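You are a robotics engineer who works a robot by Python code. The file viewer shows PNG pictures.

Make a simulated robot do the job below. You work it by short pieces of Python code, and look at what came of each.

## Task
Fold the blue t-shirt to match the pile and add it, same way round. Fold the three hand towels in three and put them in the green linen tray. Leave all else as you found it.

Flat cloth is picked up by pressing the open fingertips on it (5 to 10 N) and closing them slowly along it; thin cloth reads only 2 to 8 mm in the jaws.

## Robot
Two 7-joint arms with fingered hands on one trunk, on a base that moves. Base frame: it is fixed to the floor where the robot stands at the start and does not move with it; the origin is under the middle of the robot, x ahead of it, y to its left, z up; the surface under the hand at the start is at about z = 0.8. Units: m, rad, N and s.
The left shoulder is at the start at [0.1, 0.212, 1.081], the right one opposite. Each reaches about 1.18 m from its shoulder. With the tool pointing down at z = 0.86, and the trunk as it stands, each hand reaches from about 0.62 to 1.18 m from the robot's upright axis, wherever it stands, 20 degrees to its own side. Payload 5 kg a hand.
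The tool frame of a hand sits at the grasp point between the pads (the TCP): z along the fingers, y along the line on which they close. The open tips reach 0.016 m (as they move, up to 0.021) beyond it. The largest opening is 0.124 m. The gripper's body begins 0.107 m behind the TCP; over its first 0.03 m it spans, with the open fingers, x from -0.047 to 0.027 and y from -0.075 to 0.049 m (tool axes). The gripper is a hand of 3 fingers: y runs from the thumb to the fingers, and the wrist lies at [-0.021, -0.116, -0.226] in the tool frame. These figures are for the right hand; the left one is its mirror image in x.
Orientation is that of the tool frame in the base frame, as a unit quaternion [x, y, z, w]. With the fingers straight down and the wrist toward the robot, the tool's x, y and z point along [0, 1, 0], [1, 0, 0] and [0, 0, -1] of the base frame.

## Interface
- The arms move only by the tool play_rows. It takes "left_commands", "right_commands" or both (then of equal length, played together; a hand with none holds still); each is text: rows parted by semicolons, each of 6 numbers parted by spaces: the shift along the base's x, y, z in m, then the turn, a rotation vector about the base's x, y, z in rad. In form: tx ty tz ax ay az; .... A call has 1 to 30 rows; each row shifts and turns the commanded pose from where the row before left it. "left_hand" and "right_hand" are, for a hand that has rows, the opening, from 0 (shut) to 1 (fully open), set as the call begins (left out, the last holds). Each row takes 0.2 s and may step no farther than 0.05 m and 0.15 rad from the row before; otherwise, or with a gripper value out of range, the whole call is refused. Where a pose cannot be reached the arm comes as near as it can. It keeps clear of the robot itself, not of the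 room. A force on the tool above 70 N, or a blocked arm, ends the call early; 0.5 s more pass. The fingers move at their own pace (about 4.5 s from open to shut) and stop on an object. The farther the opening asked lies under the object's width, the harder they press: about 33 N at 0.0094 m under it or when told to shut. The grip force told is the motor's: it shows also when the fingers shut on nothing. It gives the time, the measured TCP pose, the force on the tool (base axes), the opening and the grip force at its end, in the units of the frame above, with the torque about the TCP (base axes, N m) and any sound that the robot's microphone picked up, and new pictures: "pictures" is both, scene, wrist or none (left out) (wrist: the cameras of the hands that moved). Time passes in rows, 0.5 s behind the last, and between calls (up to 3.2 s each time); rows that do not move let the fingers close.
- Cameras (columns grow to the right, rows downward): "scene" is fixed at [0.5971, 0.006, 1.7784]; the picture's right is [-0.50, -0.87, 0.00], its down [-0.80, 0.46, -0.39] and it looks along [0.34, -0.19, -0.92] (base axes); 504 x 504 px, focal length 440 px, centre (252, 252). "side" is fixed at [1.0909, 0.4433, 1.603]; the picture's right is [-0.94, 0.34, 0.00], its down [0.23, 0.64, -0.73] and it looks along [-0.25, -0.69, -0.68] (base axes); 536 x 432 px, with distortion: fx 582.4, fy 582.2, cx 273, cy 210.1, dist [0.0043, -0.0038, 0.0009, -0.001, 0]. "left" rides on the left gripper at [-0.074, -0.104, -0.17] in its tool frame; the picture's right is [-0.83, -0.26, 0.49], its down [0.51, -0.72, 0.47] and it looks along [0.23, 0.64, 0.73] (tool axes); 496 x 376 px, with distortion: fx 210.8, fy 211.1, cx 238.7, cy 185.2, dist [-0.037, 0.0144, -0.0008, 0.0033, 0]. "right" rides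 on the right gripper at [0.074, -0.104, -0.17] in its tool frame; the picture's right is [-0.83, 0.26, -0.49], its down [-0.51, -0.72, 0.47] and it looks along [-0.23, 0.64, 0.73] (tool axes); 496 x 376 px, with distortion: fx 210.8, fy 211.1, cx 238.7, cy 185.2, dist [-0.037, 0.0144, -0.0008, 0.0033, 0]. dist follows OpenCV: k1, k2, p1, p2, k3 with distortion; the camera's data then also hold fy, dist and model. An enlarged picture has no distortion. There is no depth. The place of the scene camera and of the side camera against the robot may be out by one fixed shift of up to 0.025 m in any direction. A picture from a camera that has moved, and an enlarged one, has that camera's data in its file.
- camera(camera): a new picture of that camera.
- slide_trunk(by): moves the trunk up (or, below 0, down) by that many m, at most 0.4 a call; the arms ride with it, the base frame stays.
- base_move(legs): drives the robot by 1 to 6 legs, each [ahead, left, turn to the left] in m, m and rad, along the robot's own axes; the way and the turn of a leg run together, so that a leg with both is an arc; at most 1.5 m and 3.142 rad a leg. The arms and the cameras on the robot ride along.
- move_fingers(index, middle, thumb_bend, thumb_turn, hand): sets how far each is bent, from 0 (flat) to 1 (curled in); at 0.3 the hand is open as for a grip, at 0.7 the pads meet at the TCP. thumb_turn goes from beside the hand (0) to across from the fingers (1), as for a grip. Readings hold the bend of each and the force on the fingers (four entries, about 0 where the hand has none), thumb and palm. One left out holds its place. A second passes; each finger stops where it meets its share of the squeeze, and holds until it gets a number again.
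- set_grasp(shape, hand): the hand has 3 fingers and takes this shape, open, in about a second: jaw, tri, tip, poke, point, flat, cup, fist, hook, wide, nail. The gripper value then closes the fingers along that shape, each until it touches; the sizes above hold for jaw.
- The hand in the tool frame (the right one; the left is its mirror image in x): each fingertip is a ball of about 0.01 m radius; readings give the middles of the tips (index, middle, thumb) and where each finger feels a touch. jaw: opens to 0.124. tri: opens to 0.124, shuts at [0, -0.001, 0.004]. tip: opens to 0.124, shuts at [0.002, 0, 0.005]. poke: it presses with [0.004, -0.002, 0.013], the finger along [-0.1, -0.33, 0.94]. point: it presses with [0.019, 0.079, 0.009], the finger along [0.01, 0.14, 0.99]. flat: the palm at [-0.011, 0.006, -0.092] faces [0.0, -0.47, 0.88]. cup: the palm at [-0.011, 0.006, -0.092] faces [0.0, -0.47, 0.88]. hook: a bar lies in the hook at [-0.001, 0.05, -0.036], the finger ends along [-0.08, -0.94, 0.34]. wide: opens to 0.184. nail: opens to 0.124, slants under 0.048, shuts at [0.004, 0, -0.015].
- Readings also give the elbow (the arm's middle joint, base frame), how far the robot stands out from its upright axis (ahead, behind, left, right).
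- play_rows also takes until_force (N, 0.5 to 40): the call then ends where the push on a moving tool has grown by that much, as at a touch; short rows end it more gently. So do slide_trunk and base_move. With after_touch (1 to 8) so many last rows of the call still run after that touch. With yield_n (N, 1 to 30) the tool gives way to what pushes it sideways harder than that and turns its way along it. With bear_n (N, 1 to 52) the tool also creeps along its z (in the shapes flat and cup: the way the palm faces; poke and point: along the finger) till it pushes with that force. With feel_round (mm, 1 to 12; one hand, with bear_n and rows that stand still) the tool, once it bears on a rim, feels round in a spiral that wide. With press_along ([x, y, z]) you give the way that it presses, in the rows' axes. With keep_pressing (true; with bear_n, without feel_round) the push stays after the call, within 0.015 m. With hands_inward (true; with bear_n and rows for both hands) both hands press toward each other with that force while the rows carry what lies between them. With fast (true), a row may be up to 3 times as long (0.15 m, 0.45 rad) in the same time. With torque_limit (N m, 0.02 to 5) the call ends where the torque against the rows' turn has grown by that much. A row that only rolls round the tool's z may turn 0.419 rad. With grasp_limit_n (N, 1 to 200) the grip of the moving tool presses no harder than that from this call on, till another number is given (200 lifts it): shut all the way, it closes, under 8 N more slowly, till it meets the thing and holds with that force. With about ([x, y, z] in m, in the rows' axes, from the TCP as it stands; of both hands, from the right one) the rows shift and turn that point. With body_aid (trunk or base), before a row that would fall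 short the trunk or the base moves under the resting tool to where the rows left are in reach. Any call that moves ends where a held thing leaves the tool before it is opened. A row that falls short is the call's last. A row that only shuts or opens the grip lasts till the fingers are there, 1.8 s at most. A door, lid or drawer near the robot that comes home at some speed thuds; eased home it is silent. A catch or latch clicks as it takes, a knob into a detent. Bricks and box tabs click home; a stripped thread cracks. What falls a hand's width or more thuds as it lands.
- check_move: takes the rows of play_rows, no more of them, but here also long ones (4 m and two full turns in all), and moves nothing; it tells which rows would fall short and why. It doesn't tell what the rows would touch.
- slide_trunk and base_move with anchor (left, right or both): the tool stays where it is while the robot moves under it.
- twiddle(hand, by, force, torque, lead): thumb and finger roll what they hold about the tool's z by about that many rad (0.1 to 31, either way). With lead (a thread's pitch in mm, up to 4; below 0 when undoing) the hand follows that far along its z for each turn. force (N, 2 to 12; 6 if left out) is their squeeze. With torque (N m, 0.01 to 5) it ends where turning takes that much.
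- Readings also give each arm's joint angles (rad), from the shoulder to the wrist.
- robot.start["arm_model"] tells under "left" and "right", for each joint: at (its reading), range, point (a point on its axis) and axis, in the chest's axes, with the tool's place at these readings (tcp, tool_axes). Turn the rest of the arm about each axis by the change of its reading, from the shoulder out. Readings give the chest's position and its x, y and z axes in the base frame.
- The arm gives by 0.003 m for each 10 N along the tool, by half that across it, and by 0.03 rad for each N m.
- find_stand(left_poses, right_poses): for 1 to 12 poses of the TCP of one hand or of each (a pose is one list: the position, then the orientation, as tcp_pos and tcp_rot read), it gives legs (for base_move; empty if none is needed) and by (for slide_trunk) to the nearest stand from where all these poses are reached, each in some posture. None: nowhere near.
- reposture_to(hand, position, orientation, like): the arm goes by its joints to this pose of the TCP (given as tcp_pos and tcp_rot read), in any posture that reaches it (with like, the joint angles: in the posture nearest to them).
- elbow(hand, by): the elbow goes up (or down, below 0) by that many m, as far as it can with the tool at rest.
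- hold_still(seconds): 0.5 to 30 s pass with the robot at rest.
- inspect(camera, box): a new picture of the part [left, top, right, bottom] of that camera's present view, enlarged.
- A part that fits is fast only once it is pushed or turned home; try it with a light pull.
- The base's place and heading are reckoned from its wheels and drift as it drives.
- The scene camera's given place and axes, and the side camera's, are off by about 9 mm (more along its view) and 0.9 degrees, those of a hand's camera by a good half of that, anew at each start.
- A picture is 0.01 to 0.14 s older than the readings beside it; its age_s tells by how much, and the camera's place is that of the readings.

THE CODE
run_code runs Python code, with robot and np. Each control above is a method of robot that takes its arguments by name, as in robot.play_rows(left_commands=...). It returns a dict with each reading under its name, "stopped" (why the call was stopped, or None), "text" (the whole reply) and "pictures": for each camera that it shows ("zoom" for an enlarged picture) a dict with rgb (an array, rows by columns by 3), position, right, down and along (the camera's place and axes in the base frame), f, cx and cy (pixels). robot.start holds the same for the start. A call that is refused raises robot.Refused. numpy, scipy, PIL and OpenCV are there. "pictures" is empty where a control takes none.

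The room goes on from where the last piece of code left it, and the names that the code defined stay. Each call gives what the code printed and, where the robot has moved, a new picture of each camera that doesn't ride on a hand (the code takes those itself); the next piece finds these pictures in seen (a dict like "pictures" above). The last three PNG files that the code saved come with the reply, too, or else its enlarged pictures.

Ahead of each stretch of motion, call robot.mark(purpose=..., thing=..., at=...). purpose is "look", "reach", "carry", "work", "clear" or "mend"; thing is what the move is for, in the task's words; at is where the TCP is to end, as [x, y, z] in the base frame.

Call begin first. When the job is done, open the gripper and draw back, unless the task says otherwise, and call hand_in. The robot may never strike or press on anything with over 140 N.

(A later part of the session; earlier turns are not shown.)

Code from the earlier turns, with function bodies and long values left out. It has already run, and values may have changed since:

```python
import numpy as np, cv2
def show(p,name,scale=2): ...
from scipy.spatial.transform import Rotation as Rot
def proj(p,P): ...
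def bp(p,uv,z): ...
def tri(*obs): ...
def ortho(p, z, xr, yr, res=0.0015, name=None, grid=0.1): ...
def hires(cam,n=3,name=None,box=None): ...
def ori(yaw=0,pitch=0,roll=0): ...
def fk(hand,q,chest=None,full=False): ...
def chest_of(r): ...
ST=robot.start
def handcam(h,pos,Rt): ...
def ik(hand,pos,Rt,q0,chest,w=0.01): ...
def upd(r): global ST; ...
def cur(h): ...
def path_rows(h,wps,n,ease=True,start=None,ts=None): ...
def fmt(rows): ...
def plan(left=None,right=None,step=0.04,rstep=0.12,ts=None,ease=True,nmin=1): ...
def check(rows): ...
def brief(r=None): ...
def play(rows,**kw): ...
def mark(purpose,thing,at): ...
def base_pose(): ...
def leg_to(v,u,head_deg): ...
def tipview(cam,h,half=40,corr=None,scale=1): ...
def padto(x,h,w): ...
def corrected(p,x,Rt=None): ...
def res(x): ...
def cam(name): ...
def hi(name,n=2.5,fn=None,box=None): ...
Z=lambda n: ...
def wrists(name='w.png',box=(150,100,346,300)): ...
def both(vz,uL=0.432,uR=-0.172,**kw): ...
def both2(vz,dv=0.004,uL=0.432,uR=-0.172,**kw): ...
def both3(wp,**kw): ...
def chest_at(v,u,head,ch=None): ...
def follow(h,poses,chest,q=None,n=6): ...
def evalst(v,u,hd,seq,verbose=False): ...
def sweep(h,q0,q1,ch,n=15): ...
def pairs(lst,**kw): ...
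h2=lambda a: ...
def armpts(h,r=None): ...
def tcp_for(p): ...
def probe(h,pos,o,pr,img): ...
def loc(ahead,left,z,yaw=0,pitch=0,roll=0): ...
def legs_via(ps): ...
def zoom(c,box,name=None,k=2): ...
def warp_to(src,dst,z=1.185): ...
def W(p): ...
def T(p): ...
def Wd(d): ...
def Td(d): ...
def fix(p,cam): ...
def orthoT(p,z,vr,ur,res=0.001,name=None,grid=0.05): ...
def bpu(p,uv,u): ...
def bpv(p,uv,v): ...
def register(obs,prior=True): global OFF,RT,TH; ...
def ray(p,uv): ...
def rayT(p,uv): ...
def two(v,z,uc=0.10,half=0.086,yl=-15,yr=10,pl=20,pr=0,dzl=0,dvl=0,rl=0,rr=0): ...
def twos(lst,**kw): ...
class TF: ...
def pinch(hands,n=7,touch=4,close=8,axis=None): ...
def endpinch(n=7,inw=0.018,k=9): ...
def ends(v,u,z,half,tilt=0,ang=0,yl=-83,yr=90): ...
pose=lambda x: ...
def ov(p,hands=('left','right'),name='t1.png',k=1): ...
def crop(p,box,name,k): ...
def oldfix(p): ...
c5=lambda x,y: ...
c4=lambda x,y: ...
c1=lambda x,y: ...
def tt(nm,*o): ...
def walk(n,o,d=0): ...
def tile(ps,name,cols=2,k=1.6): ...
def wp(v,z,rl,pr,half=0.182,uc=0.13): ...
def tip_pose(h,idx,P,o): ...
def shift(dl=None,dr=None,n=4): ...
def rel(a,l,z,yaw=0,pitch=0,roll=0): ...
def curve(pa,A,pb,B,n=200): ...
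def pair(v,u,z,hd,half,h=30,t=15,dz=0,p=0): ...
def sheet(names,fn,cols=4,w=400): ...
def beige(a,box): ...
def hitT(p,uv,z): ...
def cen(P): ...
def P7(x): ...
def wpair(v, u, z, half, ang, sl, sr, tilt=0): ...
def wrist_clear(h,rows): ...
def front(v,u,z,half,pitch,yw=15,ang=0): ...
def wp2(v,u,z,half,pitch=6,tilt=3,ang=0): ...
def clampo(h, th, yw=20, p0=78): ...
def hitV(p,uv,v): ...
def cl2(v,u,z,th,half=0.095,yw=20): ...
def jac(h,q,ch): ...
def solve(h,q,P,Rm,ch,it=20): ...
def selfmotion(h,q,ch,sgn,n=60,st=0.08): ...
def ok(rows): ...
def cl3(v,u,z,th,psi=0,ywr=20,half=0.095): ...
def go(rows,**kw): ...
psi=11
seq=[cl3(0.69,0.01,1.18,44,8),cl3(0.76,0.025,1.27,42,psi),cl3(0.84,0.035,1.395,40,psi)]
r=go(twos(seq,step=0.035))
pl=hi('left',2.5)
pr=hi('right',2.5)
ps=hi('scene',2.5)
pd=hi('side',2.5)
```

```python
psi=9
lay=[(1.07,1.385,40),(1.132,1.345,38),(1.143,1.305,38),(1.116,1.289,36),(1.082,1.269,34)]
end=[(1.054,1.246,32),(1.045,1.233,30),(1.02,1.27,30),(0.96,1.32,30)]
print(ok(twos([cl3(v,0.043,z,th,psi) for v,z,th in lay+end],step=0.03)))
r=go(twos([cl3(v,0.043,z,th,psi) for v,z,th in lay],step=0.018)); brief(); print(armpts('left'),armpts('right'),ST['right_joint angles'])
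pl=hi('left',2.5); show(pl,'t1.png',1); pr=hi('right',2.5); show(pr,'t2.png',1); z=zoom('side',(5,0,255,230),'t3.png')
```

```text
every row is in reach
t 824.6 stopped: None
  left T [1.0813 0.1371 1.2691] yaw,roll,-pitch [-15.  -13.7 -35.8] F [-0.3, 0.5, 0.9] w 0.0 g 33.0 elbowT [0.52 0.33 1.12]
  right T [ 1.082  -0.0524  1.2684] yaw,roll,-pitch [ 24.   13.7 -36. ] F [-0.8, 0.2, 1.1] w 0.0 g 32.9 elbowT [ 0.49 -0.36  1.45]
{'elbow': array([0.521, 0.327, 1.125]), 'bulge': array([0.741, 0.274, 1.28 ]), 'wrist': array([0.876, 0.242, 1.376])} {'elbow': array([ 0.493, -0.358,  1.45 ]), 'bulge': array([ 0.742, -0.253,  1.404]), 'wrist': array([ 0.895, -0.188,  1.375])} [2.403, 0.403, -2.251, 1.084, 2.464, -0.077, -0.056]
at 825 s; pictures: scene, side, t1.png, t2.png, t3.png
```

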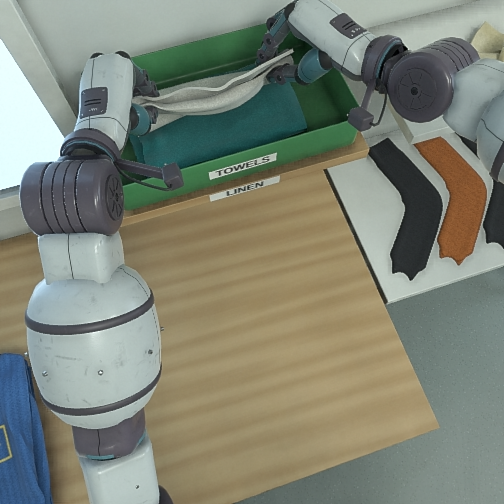

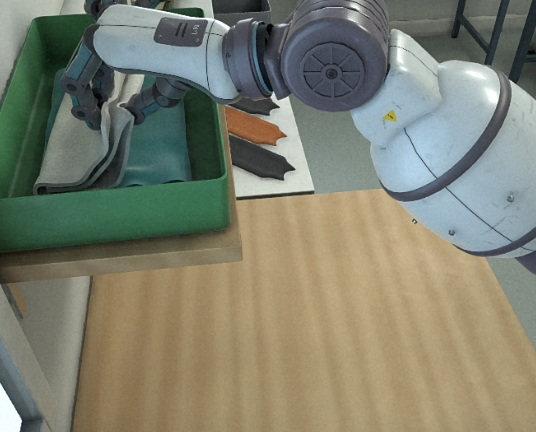

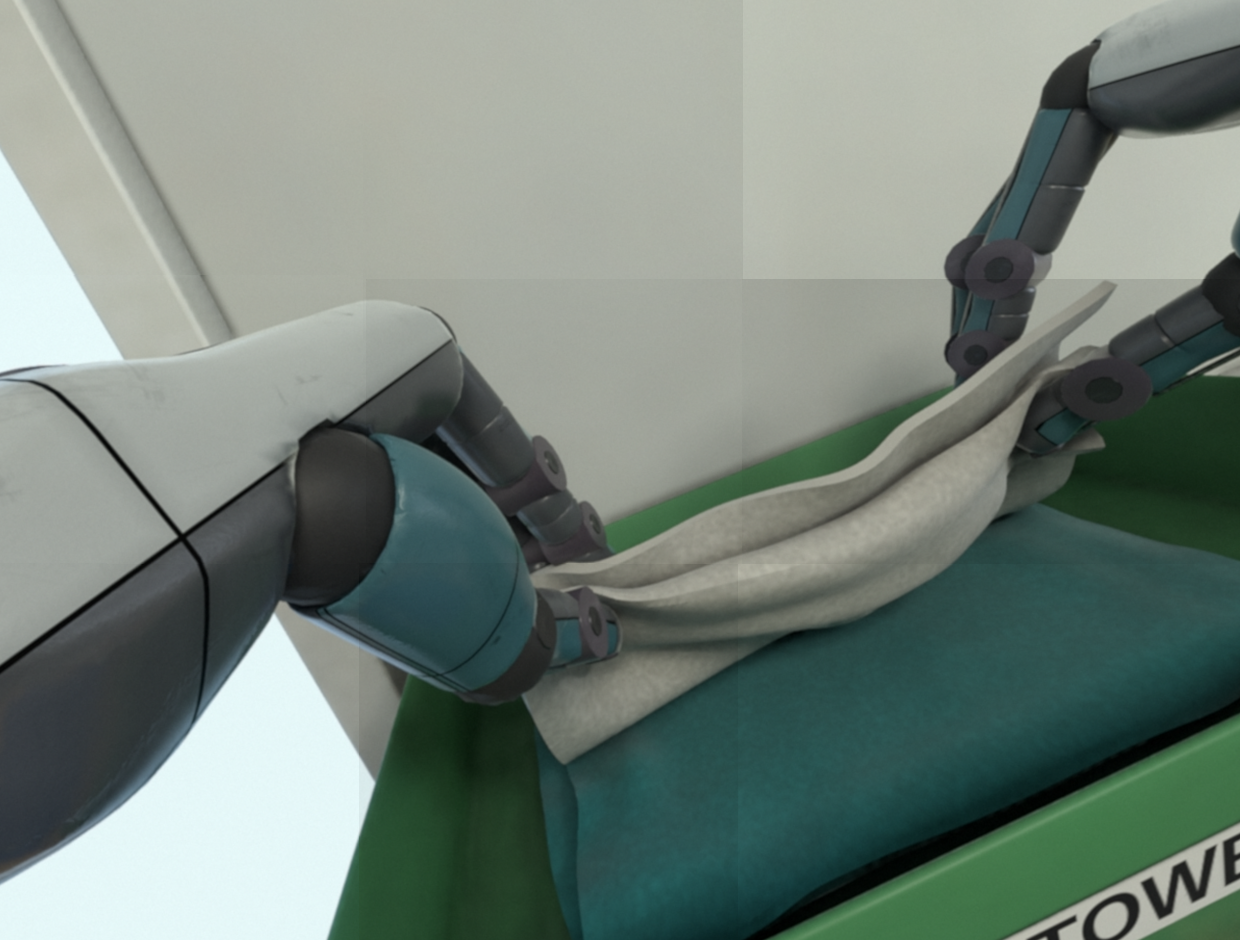

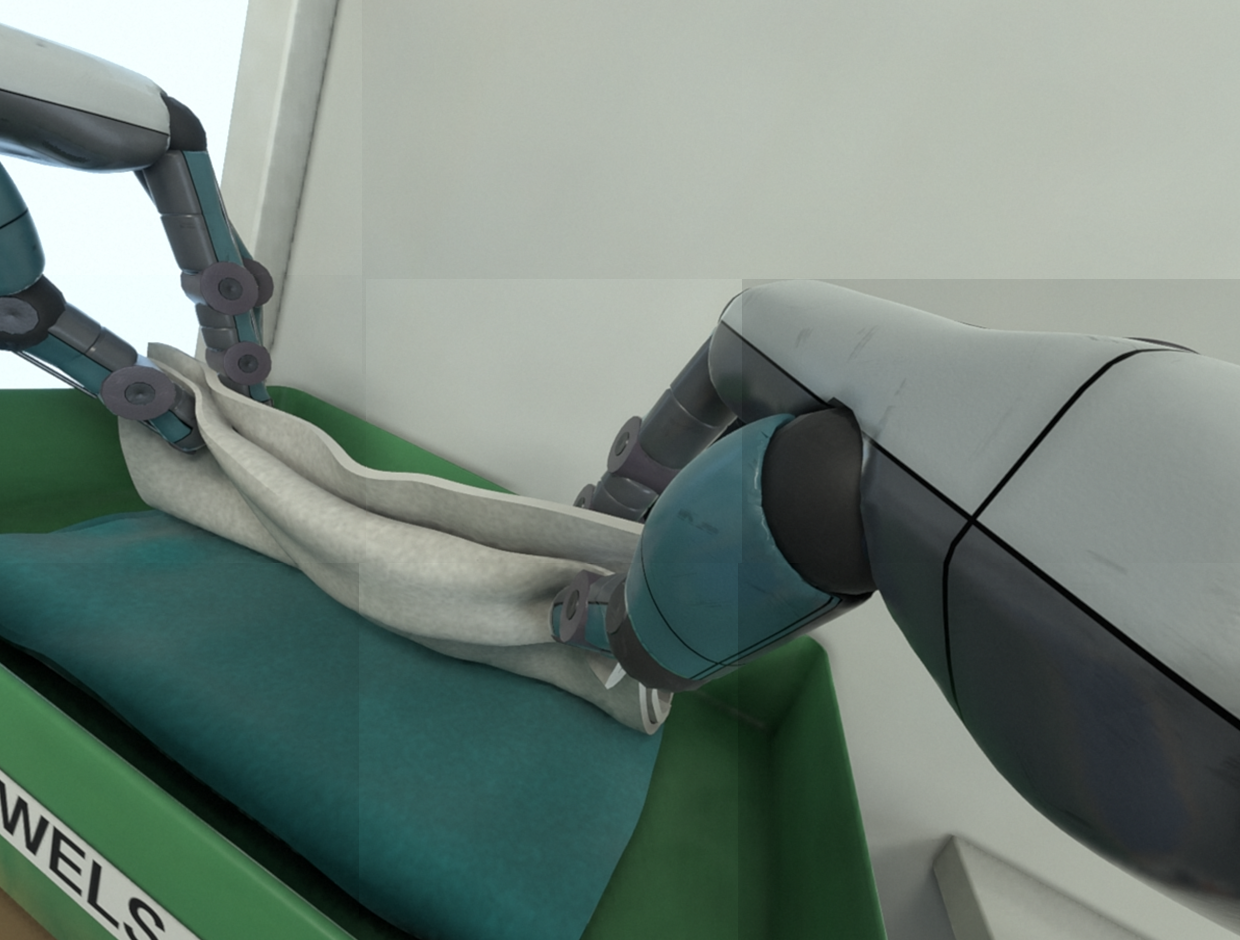

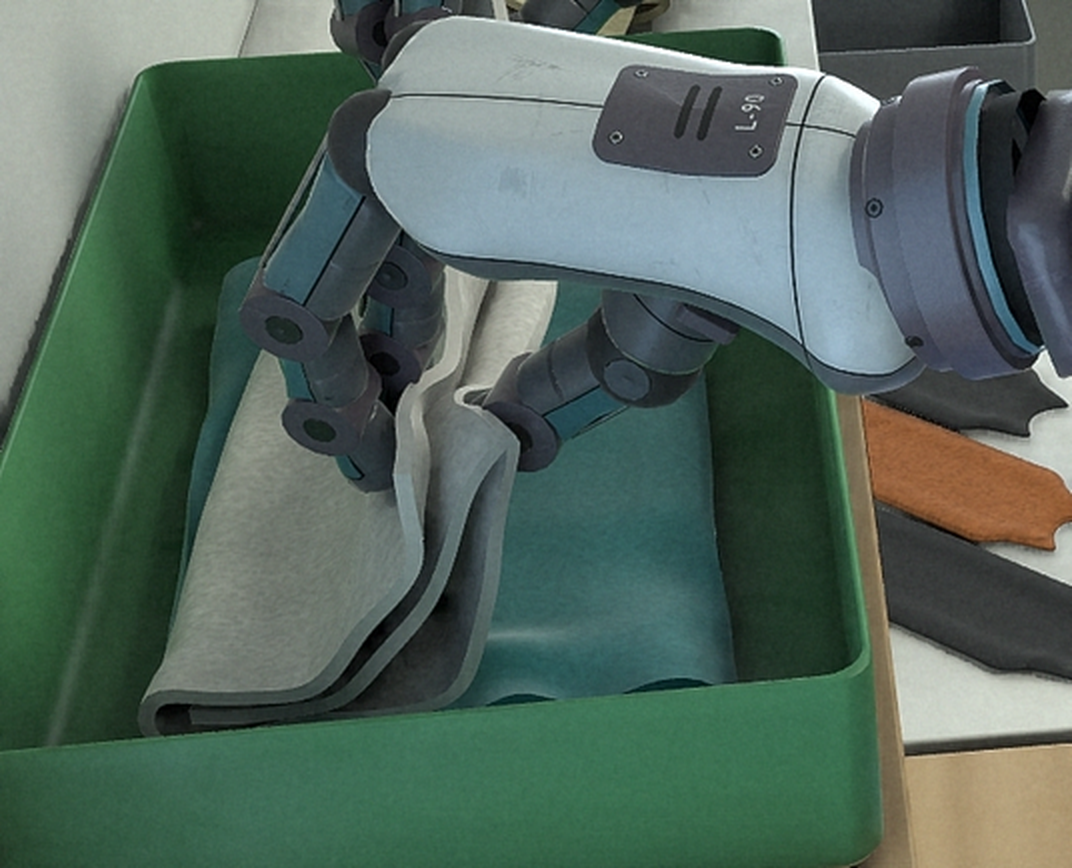

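```python
r=go(twos([cl3(v,0.043,z,th,psi) for v,z,th in [(1.060,1.252,33),(1.043,1.234,32)]],step=0.012)); brief()
pl=hi('left',2.5); show(pl,'t1.png',1); pr=hi('right',2.5); show(pr,'t2.png',1); z=zoom('side',(5,0,255,230),'t3.png')
```

```text
t 826.9 stopped: None
  left T [1.0431 0.1384 1.234 ] yaw,roll,-pitch [-13.8 -14.1 -33.7] F [0.0, -0.3, 0.4] w 0.0 g 33.0 elbowT [0.5  0.34 1.08]
  right T [ 1.0426 -0.051   1.2347] yaw,roll,-pitch [ 23.1  14.2 -33.6] F [-0.7, 0.2, 0.7] w 0.0 g 32.8 elbowT [ 0.48 -0.36  1.48]
at 827 s; pictures: scene, side, t1.png, t2.png, t3.png
```

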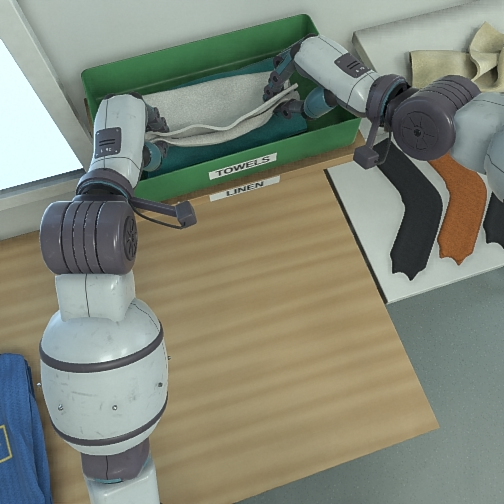

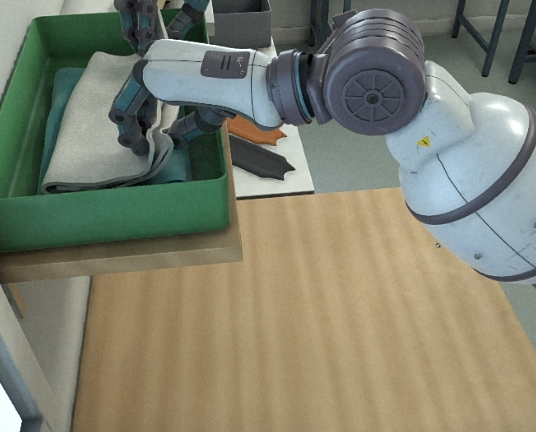

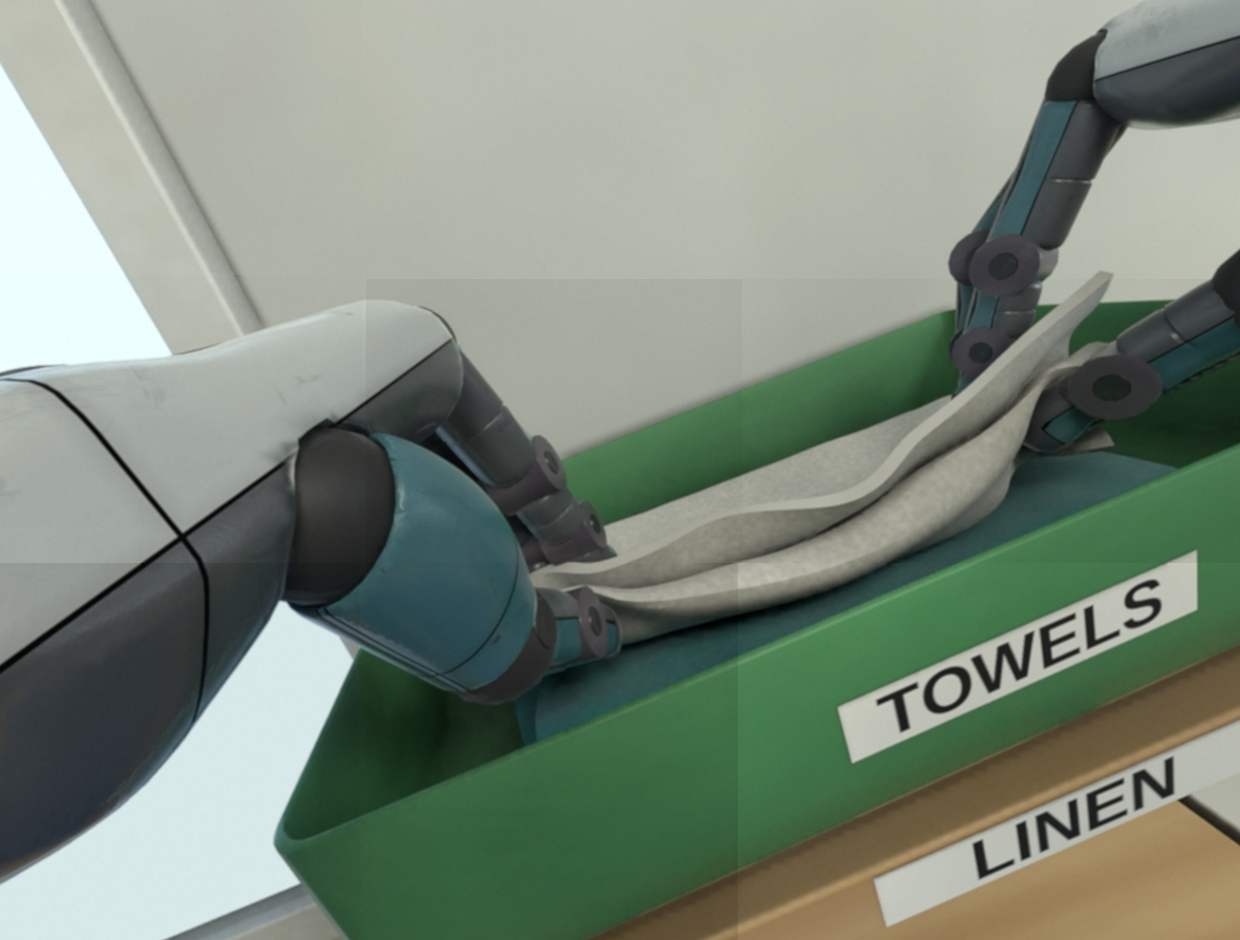

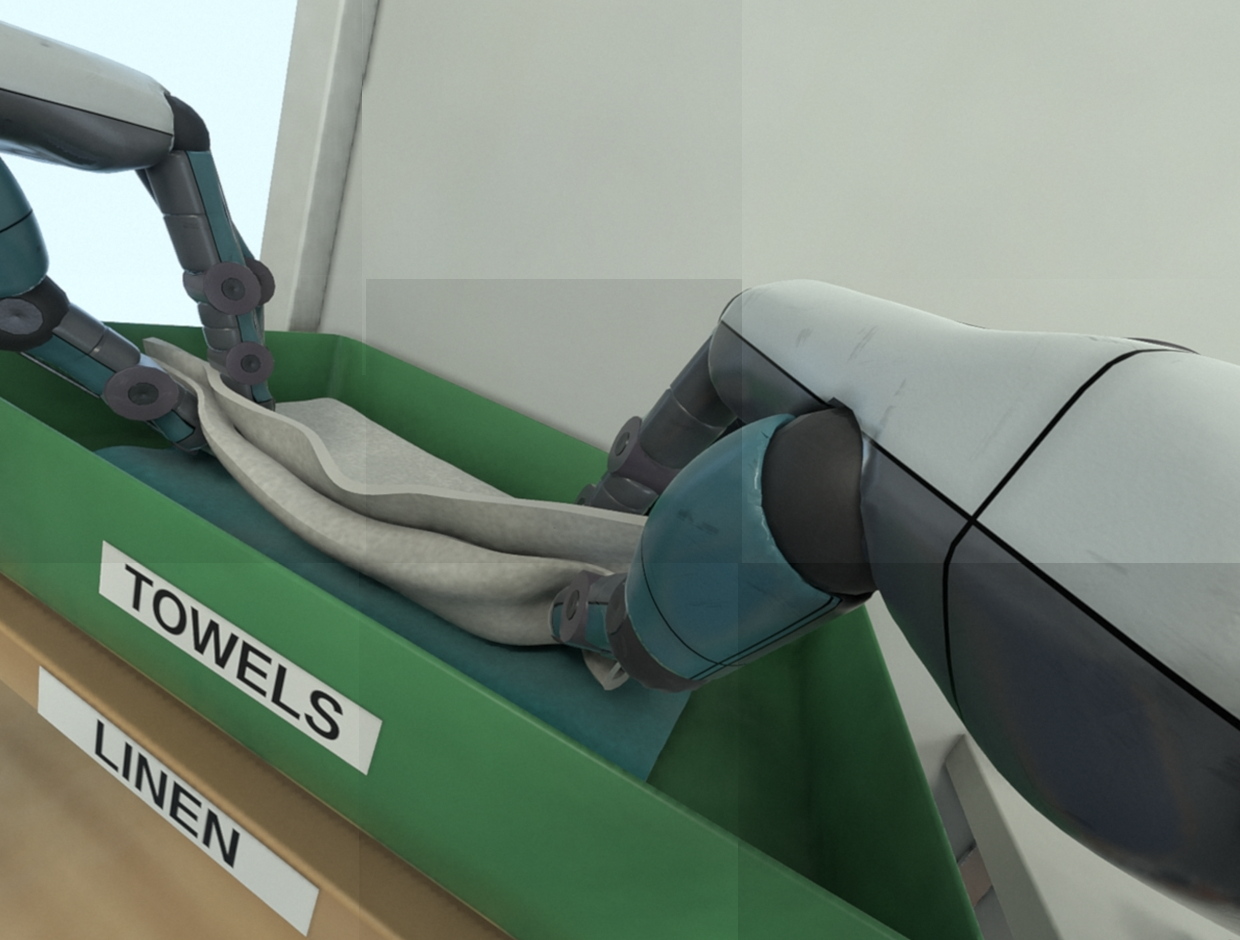

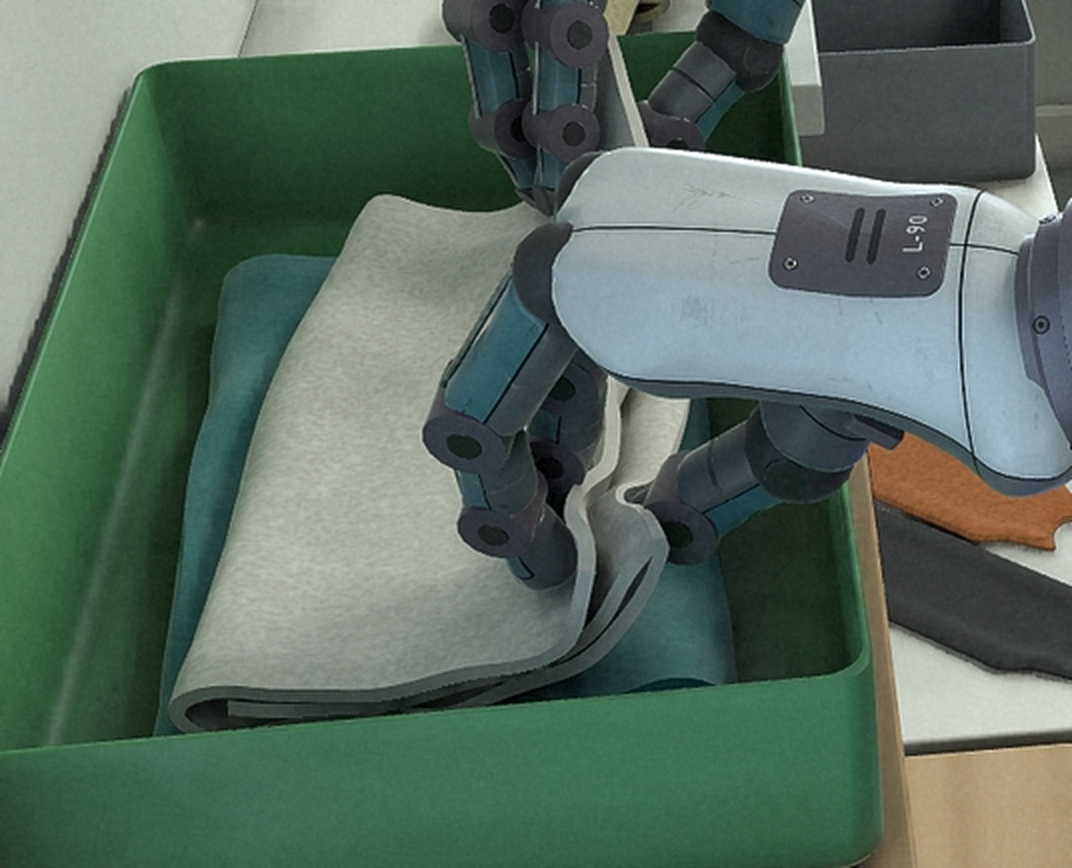

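```python
print(brief())
p=cam('side'); show(p,'a.png',1)
p=cam('left'); show(p,'b.png',1)
p=cam('right'); show(p,'c.png',1)
```

```text
t 826.9 stopped: None
  left T [1.0431 0.1384 1.234 ] yaw,roll,-pitch [-13.8 -14.1 -33.7] F [0.0, -0.3, 0.4] w 0.0 g 33.0 elbowT [0.5  0.34 1.08]
  right T [ 1.0426 -0.051   1.2347] yaw,roll,-pitch [ 23.1  14.2 -33.6] F [-0.7, 0.2, 0.7] w 0.0 g 32.8 elbowT [ 0.48 -0.36  1.48]
None
at 827 s; pictures: a.png, b.png, c.png
```

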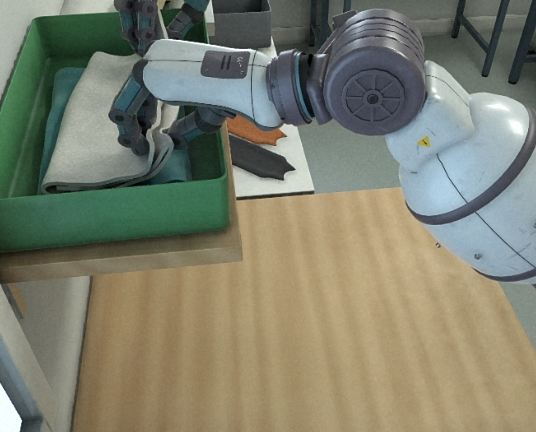

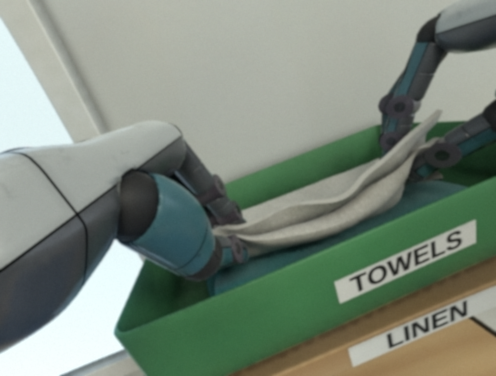

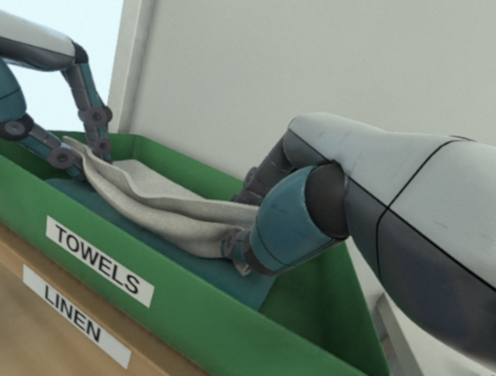

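```python
a=cl3(1.028,0.043,1.256,31,9); b=cl3(1.012,0.043,1.278,30,9)
mark('clear','white hand towel',b[0][0])
r=play({'left':np.zeros((2,6)),'right':np.zeros((2,6))},left_hand=0.24,right_hand=0.24)
print(brief())
rows=plan(left=[a[0],b[0]],right=[a[1],b[1]],step=0.012,nmin=6)
r=go(rows)
print(brief())
p=cam('left'); show(p,'b.png',1)
p=cam('right'); show(p,'c.png',1)
z=zoom('side',(0,0,260,260),'a.png',1)
```

```text
t 828.2 stopped: None
  left T [1.043  0.1387 1.2341] yaw,roll,-pitch [-13.8 -14.1 -33.6] F [0.2, 0.1, 0.7] w 0.0296 g 0.0 elbowT [0.5  0.34 1.08]
  right T [ 1.042  -0.052   1.2349] yaw,roll,-pitch [ 23.3  14.2 -33.5] F [-0.9, 0.3, 0.8] w 0.0312 g 0.1 elbowT [ 0.48 -0.36  1.48]
None
t 830.0 stopped: None
  left T [1.0129 0.1385 1.2783] yaw,roll,-pitch [-13.7 -14.8 -32. ] F [-0.3, 0.4, 1.2] w 0.03 g 0.1 elbowT [0.51 0.35 1.1 ]
  right T [ 1.0121 -0.0514  1.2777] yaw,roll,-pitch [ 22.7  14.8 -32.3] F [-0.8, 0.1, 0.6] w 0.0312 g 0.0 elbowT [ 0.45 -0.36  1.53]
None
at 830 s; pictures: scene, side, b.png, c.png, a.png
```

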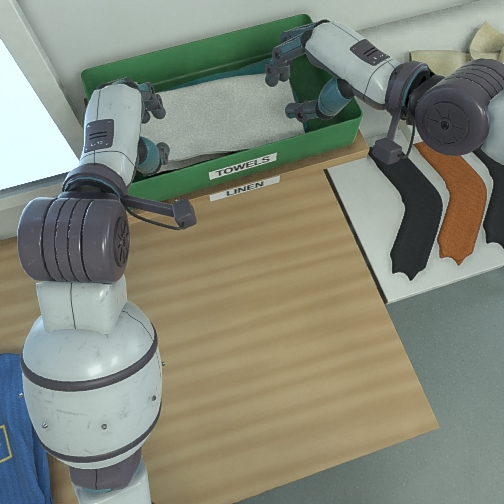

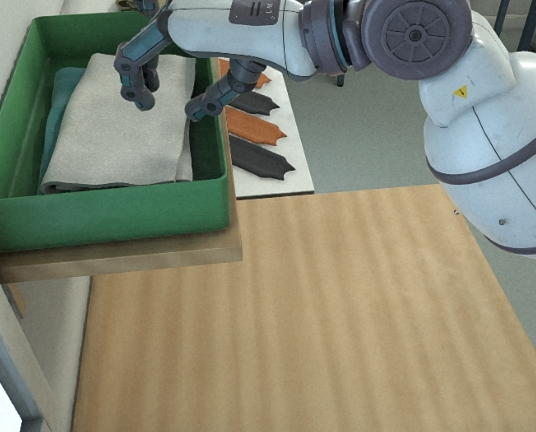

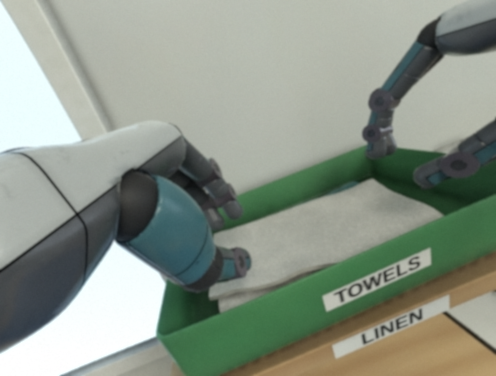

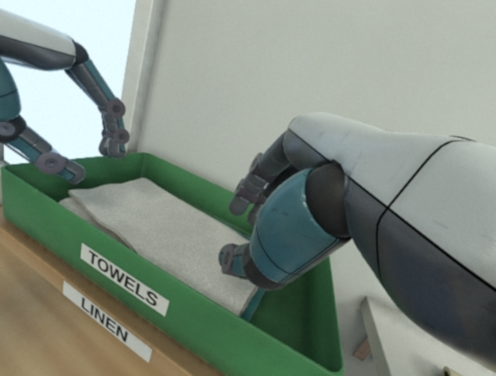

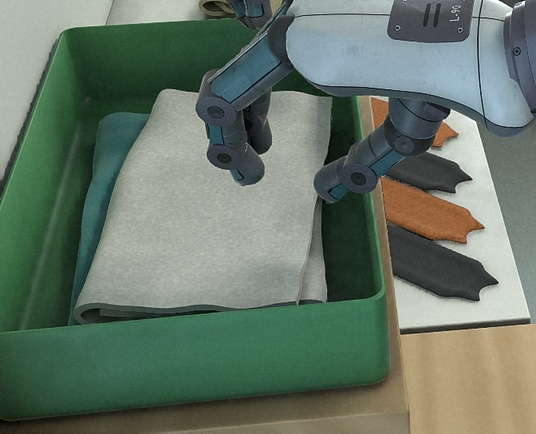

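```python
import linecache
ks=[k for k in linecache.cache if k.startswith('code')]
ks.sort(key=lambda k:int(k[4:]))
print(ks[0],ks[-1],len(ks))
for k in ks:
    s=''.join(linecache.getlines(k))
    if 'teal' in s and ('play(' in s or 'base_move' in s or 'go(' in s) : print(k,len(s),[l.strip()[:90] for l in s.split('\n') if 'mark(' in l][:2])
```

```text
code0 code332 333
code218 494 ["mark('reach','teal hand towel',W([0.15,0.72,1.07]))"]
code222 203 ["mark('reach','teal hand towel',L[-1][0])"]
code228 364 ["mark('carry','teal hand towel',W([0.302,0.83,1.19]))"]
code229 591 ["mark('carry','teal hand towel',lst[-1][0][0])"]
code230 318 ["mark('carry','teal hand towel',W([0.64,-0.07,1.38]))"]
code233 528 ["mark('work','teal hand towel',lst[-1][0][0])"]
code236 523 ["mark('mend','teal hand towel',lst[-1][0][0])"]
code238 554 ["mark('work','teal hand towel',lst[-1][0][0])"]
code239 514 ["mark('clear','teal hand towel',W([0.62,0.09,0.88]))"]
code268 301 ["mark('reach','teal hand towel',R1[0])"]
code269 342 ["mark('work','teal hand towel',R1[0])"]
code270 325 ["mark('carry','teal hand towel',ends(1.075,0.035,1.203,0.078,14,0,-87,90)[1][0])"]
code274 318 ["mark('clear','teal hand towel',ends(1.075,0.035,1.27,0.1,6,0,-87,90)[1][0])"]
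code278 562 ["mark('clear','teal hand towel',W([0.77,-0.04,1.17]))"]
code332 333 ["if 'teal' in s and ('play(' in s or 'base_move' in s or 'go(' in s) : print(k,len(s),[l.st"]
at 830 s; pictures: none, as the robot has not moved
```

```python
np.set_printoptions(linewidth=200,suppress=True)
print(ST['stands out'], base_pose(), T(ST['chest position']).round(3))
ch0=chest_of(ST)
oL=ori(120,0,-75); oR=ori(60,0,75)
qL=np.array(ST['left_joint angles']); qR=np.array(ST['right_joint angles'])
def info(h,q,ch):
    p,Rm,pt=fk(h,q,ch,True); return 'q %s elbow %s wrist %s'%(q.round(2),T(pt[3]).round(2),T(pt[5]).round(2))
# mirror guess for the right arm
for g in ([1.49,0.28,0.32,1.42,-0.56,-1.16,-0.32],[1.49,0.28,-0.32,1.42,0.56,-1.16,0.32]):
    p,Rm=fk('right',np.array(g),ch0); print(T(p).round(3))
for st in [(0.15,0.25,50),(0.12,0.18,52),(0.10,0.10,52)]:
    ch=chest_at(*st); print(st)
    for h,poses,g in(('left',[(W([0.53,0.76,1.19]),oL),(W([0.625,0.894,1.178]),oL)]+[x[0] for x in (pair(0.725,0.775,1.29,90,0.1),pair(0.70,0.69,1.37,78,0.101),pair(0.66,0.66,1.40,55,0.101))],qL),
                     ('right',[(W([0.90,0.72,1.21]),oR),(W([0.825,0.894,1.18]),oR)]+[x[1] for x in (pair(0.725,0.775,1.29,90,0.1),pair(0.70,0.69,1.37,78,0.101),pair(0.66,0.66,1.40,55,0.101))],np.array([1.49,0.28,0.32,1.42,-0.56,-1.16,-0.32]))):
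        for q,ep,er in follow(h,poses,ch,g): print('  ',h,info(h,q,ch),round(ep,4),round(er,3))
```

```text
[1.06, 0.26, 0.42, 0.47] (array([0.0167, 0.0193]), np.float64(-0.49006327730918725)) [0.058 0.02  1.291]
[ 0.882 -0.684  1.338]
[ 1.011 -0.118  1.278]
(0.15, 0.25, 50)
   left q [ 0.57 -0.32 -0.48  2.43 -0.9  -1.36  1.6 ] elbow [0.22 0.41 0.85] wrist [0.39 0.55 1.23] 0.0 0.0
   left q [ 0.8  -0.29 -0.26  2.07 -0.74 -1.22  1.68] elbow [0.27 0.5  0.88] wrist [0.49 0.68 1.22] 0.0 0.0
   left q [ 0.91 -0.4  -0.47  2.2  -0.92 -1.52  1.61] elbow [0.33 0.49 0.92] wrist [0.49 0.56 1.33] 0.0 0.0
   left q [ 1.09 -0.4  -0.49  2.33 -0.71 -1.77  1.45] elbow [0.37 0.53 0.97] wrist [0.42 0.53 1.41] 0.0 0.0
   left q [ 1.19 -0.4  -0.16  2.4  -0.14 -1.87  1.23] elbow [0.39 0.57 1.  ] wrist [0.34 0.62 1.44] 0.0 0.0
   right q [ 1.46 -0.04  0.79  1.33  0.76 -2.01  0.27] elbow [0.63 0.48 1.07] wrist [1.04 0.51 1.25] 0.0 0.0
   right q [ 1.46 -0.2   0.69  1.17  0.66 -1.72  0.21] elbow [0.57 0.53 1.08] wrist [0.96 0.68 1.22] 0.0 0.0
   right q [ 1.51 -0.18  0.72  1.46  0.7  -2.    0.41] elbow [0.58 0.53 1.1 ] wrist [0.96 0.56 1.33] 0.0 0.0
   right q [ 1.42 -0.04  0.56  1.84  0.88 -2.01  0.82] elbow [0.62 0.48 1.06] wrist [0.89 0.43 1.41] 0.0 0.0
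   right q [ 1.33  0.01  0.44  2.27  0.67 -2.01  1.15] elbow [0.62 0.45 1.02] wrist [0.73 0.35 1.44] 0.0 0.0
(0.12, 0.18, 52)
   left q [ 0.67 -0.35 -0.35  2.28 -0.78 -1.28  1.58] elbow [0.22 0.37 0.86] wrist [0.39 0.55 1.23] 0.0 0.0
   left q [ 0.91 -0.3  -0.18  1.88 -0.69 -1.12  1.69] elbow [0.26 0.46 0.9 ] wrist [0.49 0.68 1.22] 0.0 0.0
   left q [ 0.99 -0.4  -0.37  2.04 -0.82 -1.42  1.64] elbow [0.31 0.45 0.94] wrist [0.49 0.56 1.33] 0.0 0.0
   left q [ 1.12 -0.4  -0.37  2.19 -0.6  -1.64  1.46] elbow [0.34 0.48 0.98] wrist [0.42 0.53 1.41] 0.0 0.0
   left q [ 1.22 -0.37 -0.09  2.23 -0.04 -1.73  1.22] elbow [0.34 0.52 1.01] wrist [0.34 0.62 1.44] 0.0 0.0
   right q [ 1.73 -0.1   1.21  1.09  0.22 -1.98 -0.05] elbow [0.6  0.48 1.18] wrist [1.04 0.51 1.25] 0.0 0.0
   right q [ 1.74 -0.21  1.18  0.85  0.19 -1.64 -0.07] elbow [0.56 0.51 1.19] wrist [0.96 0.68 1.22] 0.0 0.0
   right q [ 1.8  -0.27  1.16  1.24  0.18 -1.98  0.06] elbow [0.53 0.52 1.22] wrist [0.96 0.56 1.33] 0.0 0.0
   right q [ 1.55 -0.15  0.71  1.68  0.61 -2.01  0.59] elbow [0.56 0.48 1.11] wrist [0.89 0.43 1.41] 0.0 0.0
   right q [ 1.46 -0.23  0.58  2.14  0.35 -2.01  0.81] elbow [0.51 0.49 1.08] wrist [0.73 0.35 1.44] 0.0 0.0
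(0.1, 0.1, 52)
   left q [ 0.78 -0.35 -0.19  2.14 -0.67 -1.19  1.54] elbow [0.23 0.33 0.88] wrist [0.39 0.55 1.23] 0.0 0.0
   left q [ 1.03 -0.3  -0.06  1.7  -0.64 -1.01  1.67] elbow [0.26 0.42 0.93] wrist [0.49 0.68 1.22] 0.0 0.0
   left q [ 1.07 -0.4  -0.21  1.9  -0.75 -1.3   1.61] elbow [0.31 0.39 0.96] wrist [0.49 0.56 1.33] 0.0 0.0
   left q [ 1.17 -0.4  -0.21  2.06 -0.52 -1.5   1.41] elbow [0.32 0.42 0.99] wrist [0.42 0.53 1.41] 0.0 0.0
   left q [ 1.28 -0.33  0.03  2.07  0.05 -1.62  1.17] elbow [0.32 0.48 1.02] wrist [0.34 0.62 1.44] 0.0 0.0
   right q [ 1.78 -0.01  1.16  0.75  0.25 -1.74 -0.06] elbow [0.62 0.37 1.21] wrist [1.04 0.51 1.25] 0.0 0.0
   right q [ 1.86  0.05  0.93  0.16  0.44 -1.21 -0.11] elbow [0.64 0.36 1.25] wrist [0.95 0.67 1.22] 0.0089 0.024
   right q [ 1.75 -0.13  0.91  0.92  0.42 -1.72  0.16] elbow [0.56 0.41 1.2 ] wrist [0.96 0.56 1.33] 0.0 0.0
   right q [ 1.71 -0.27  0.88  1.48  0.34 -1.92  0.37] elbow [0.51 0.44 1.18] wrist [0.89 0.43 1.41] 0.0 0.0
   right q [ 1.56 -0.4   0.68  1.98  0.14 -1.87  0.61] elbow [0.43 0.45 1.13] wrist [0.73 0.35 1.44] 0.0 0.0
at 830 s; pictures: none, as the robot has not moved
```

```python
def as_now(pose,st):
    """pose meant for the stand st=(v,u,head), moved rigidly to the present base pose"""
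    (v,u),hd=base_pose(); Rz=Rot.from_euler('z',hd-st[2],degrees=True)
    p=T(pose[0]); q=Rz.apply(p-np.array([st[0],st[1],0]))+np.array([v,u,0])
    return W(q),Rz*pose[1]
def long_rows(h,poses):
    p,R_=cur(h); out=[]
    for q,Rq in poses:
        out.append(np.r_[q-p,(Rq*R_.inv()).as_rotvec()]); p,R_=q,Rq
    return np.array(out)
S1=(0.13,0.19,52); S2=(0.10,0.04,0)
w0=cl3(0.93,0.043,1.34,30,9)
chain=[w0,
 (rel(0.68,0.12,1.30,55,5,-65),rel(0.72,-0.22,1.33,5,25,40))]
def addS(x,S): chain.append((as_now(x[0],S),as_now(x[1],S)))
addS(((W([0.54,0.78,1.19]),oL),(W([0.885,0.76,1.21]),oR)),S1)
addS(((W([0.56,0.885,1.178]),oL),(W([0.88,0.885,1.18]),oR)),S1)
addS(pair(0.725,0.894,1.179,90,0.1),S1)
addS(pair(0.725,0.83,1.21,90,0.1),S1)
addS(pair(0.71,0.78,1.32,84,0.1),S1)
addS(pair(0.67,0.75,1.44,68,0.1,30,10),S1)
addS(pair(0.62,0.79,1.50,52,0.107,30,10),S1)
for x in[pair(1.0,0.04,1.51,0,0.109,24,16),pair(1.0,0.04,1.465,0,0.109,24,20),pair(1.11,0.04,1.373,0,0.109,28,23),pair(1.16,0.04,1.317,0,0.109,30,24),pair(1.06,0.04,1.25,0,0.109,20,28),pair(1.01,0.04,1.29,0,0.165,20,28)]: addS(x,S2)
rows={'left':long_rows('left',[c[0] for c in chain]),'right':long_rows('right',[c[1] for c in chain])}
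print(robot.check_move(left_commands=fmt(rows['left']),right_commands=fmt(rows['right']))['text'])
```

```text
right hand would fall short: row 1, 2, 3 (row 1: joint 3, 5 at its end (1 is at the shoulder); short by 0.013 m and 0.035 rad; another posture of the arm reaches the last pose; with body_aid the robot looks for a place from which the rows are in reach)
left fingertips at the last pose, as now bent (base frame): [[1.028, -0.088, 1.296], [1.027, -0.076, 1.273], [0.976, -0.087, 1.288]]
right fingertips at the last pose, as now bent (base frame): [[0.94, -0.407, 1.295], [0.932, -0.415, 1.274], [0.895, -0.382, 1.289]]
at 830 s; pictures: scene, side
```

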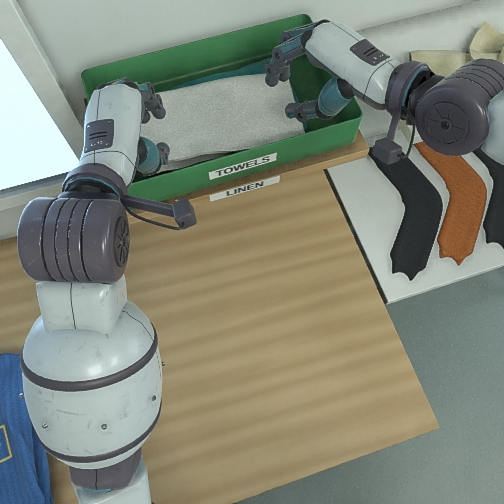

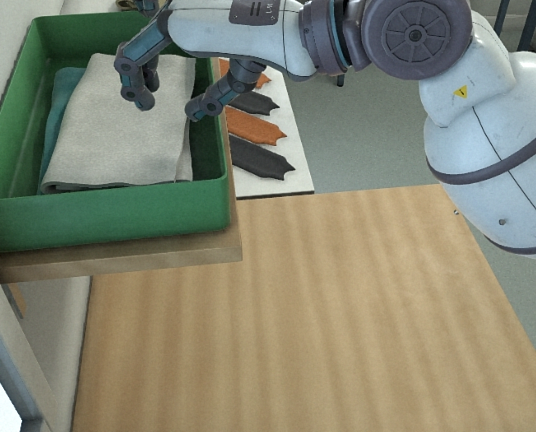

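```python
def chk(chain):
    rows={'left':long_rows('left',[c[0] for c in chain]),'right':long_rows('right',[c[1] for c in chain])}
    return robot.check_move(left_commands=fmt(rows['left']),right_commands=fmt(rows['right']))['text'].split('\nleft fingertips')[0]
for r1,r2 in[((W([0.95,-0.05,1.34]),ori(38,28,15)),rel(0.78,-0.20,1.34,20,10,60)),
             ((W([0.95,-0.05,1.34]),ori(35,25,30)),rel(0.78,-0.20,1.34,10,5,70)),
             ((W([0.96,-0.05,1.33]),ori(30,25,25)),rel(0.78,-0.20,1.34,15,10,65)),
             ((W([0.96,-0.05,1.33]),ori(30,40,25)),rel(0.78,-0.20,1.34,15,20,65))]:
    c=[(chain[0][0],r1),(chain[1][0],r2)]+chain[2:]
    print(chk(c))
    for q,ep,er in follow('right',[x[1] for x in c[:6]],ch0,n=10): print('   ',info('right',q,ch0),round(ep,4),round(er,3))
```

```text
every row is in reach
    q [ 2.52  0.6  -2.08  1.32  2.51 -0.42 -0.23] elbow [ 0.43 -0.44  1.48] wrist [ 0.82 -0.22  1.47] 0.0 0.0
    q [ 2.56  1.04 -2.09  1.61  2.82 -0.62  0.11] elbow [ 0.31 -0.59  1.42] wrist [ 0.71 -0.41  1.42] 0.0 0.0
    q [ 1.91  0.87 -1.55  1.12  2.86 -0.81 -0.01] elbow [ 0.41 -0.54  1.26] wrist [ 0.84 -0.47  1.25] 0.0 0.0
    q [ 1.88  0.55 -1.51  0.7   2.86 -0.9  -0.07] elbow [ 0.5  -0.41  1.24] wrist [ 0.94 -0.39  1.22] 0.0 0.0
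    q [ 1.88  0.61 -1.53  0.93  2.85 -0.73 -0.02] elbow [ 0.48 -0.44  1.25] wrist [ 0.91 -0.34  1.22] 0.0 0.0
    q [ 1.92  0.78 -1.56  1.15  2.83 -0.69  0.04] elbow [ 0.44 -0.51  1.26] wrist [ 0.86 -0.38  1.25] 0.0 0.0
every row is in reach
    q [ 2.45  0.61 -2.02  1.25  2.65 -0.51 -0.15] elbow [ 0.44 -0.44  1.46] wrist [ 0.84 -0.24  1.46] 0.0 0.0
    q [ 2.49  1.09 -2.03  1.67  2.86 -0.51  0.21] elbow [ 0.3  -0.6   1.39] wrist [ 0.7  -0.42  1.39] 0.0 0.0
    q [ 1.91  0.87 -1.55  1.12  2.86 -0.81 -0.01] elbow [ 0.41 -0.54  1.26] wrist [ 0.84 -0.47  1.25] 0.0 0.0
    q [ 1.88  0.55 -1.51  0.7   2.86 -0.9  -0.07] elbow [ 0.5  -0.41  1.24] wrist [ 0.94 -0.39  1.22] 0.0 0.0
    q [ 1.88  0.61 -1.53  0.93  2.85 -0.73 -0.02] elbow [ 0.48 -0.44  1.25] wrist [ 0.91 -0.34  1.22] 0.0 0.0
    q [ 1.92  0.78 -1.56  1.15  2.83 -0.69  0.04] elbow [ 0.44 -0.51  1.26] wrist [ 0.86 -0.38  1.25] 0.0 0.0
every row is in reach
    q [ 2.54  0.57 -2.17  1.3   2.59 -0.38 -0.06] elbow [ 0.44 -0.43  1.49] wrist [ 0.83 -0.22  1.46] 0.0 0.0
    q [ 2.57  1.07 -2.12  1.68  2.86 -0.5   0.16] elbow [ 0.29 -0.6   1.41] wrist [ 0.69 -0.41  1.41] 0.0 0.0
    q [ 1.91  0.87 -1.55  1.12  2.86 -0.81 -0.01] elbow [ 0.41 -0.54  1.26] wrist [ 0.84 -0.47  1.25] 0.0 0.0
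    q [ 1.88  0.55 -1.51  0.7   2.86 -0.9  -0.07] elbow [ 0.5  -0.41  1.24] wrist [ 0.94 -0.39  1.22] 0.0 0.0
    q [ 1.88  0.61 -1.53  0.93  2.85 -0.73 -0.02] elbow [ 0.48 -0.44  1.25] wrist [ 0.91 -0.34  1.22] 0.0 0.0
    q [ 1.92  0.78 -1.56  1.15  2.83 -0.69  0.04] elbow [ 0.44 -0.51  1.26] wrist [ 0.86 -0.38  1.25] 0.0 0.0
every row is in reach
    q [ 2.57  0.62 -2.25  1.49  2.49  0.03  0.05] elbow [ 0.42 -0.45  1.49] wrist [ 0.79 -0.22  1.41] 0.0 0.0
    q [ 2.65  1.11 -2.21  1.81  2.73 -0.25  0.28] elbow [ 0.27 -0.61  1.42] wrist [ 0.66 -0.39  1.39] 0.0 0.0
    q [ 1.91  0.87 -1.55  1.12  2.86 -0.81 -0.01] elbow [ 0.41 -0.54  1.26] wrist [ 0.84 -0.47  1.25] 0.0 0.0
    q [ 1.88  0.55 -1.51  0.7   2.86 -0.9  -0.07] elbow [ 0.5  -0.41  1.24] wrist [ 0.94 -0.39  1.22] 0.0 0.0
    q [ 1.88  0.61 -1.53  0.93  2.85 -0.73 -0.02] elbow [ 0.48 -0.44  1.25] wrist [ 0.91 -0.34  1.22] 0.0 0.0
    q [ 1.92  0.78 -1.56  1.15  2.83 -0.69  0.04] elbow [ 0.44 -0.51  1.26] wrist [ 0.86 -0.38  1.25] 0.0 0.0
at 830 s; pictures: scene, side
```

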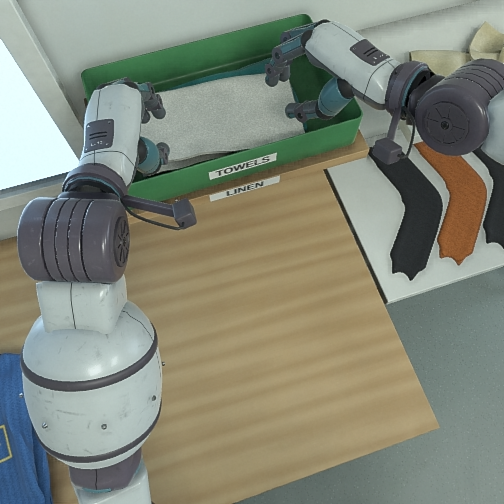

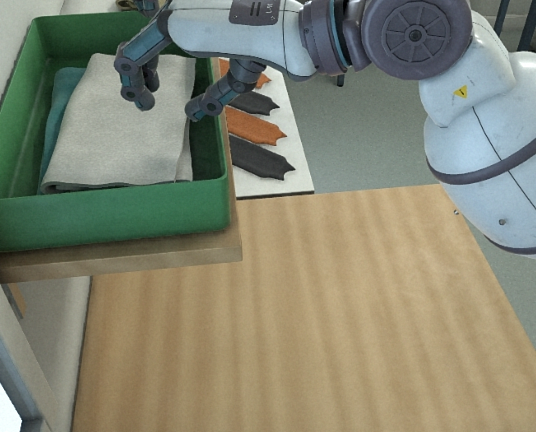

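```python
S1=(0.13,0.22,53)
L=[cl3(0.94,0.043,1.325,30,9)[0],as_now((W([0.52,0.75,1.20]),ori(116,3,-72)),S1)]
Rr=[(W([0.95,-0.055,1.335]),ori(36,27,20)),rel(0.77,-0.22,1.32,10,12,64)]
print(T(L[-1][0]),T(Rr[-1][0]))
rows=plan(left=L,right=Rr,step=0.04,rstep=0.14,ts=[0,1,3.6])
print(len(rows['left']))
mark('reach','grey hand towel',W([0.52,0.75,1.20]))
r=go(rows,left_hand=0.34,right_hand=0.34); brief()
print({h:np.round(ST[h+'_joint angles'],2) for h in('left','right')}); print(armpts('left'),armpts('right')); print(ST['stands out'])
SC=hi('scene',2.0); orthoT(SC,1.2,(0.92,1.22),(-0.2,0.27),0.0005,'a.png'); zd=zoom('side',(0,0,260,260),'b.png',1)
```

```text
[0.6748 0.0211 1.2   ] [ 0.7848 -0.2073  1.32  ]
18
t 834.1 stopped: None
  left T [0.6737 0.0208 1.1999] yaw,roll,-pitch [ 62.1 -72.2  -3.4] F [0.9, 0.3, 0.8] w 0.0403 g 0.1 elbowT [0.35 0.26 0.89]
  right T [ 0.7849 -0.2073  1.32  ] yaw,roll,-pitch [  8.4  63.9 -10.7] F [-0.7, 0.6, 0.8] w 0.0418 g 0.0 elbowT [ 0.27 -0.62  1.38]
{'left': array([ 0.96,  0.12, -0.73,  2.37, -0.62, -1.81,  1.97]), 'right': array([ 2.48,  1.17, -1.99,  1.78,  2.46, -0.41,  0.49])}
{'elbow': array([0.352, 0.262, 0.892]), 'bulge': array([0.397, 0.104, 1.112]), 'wrist': array([0.424, 0.007, 1.247])} {'elbow': array([ 0.266, -0.622,  1.376]), 'bulge': array([ 0.509, -0.495,  1.384]), 'wrist': array([ 0.659, -0.417,  1.389])}
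[0.85, 0.26, 0.34, 0.73]
at 834 s; pictures: scene, side, a.png, b.png
```

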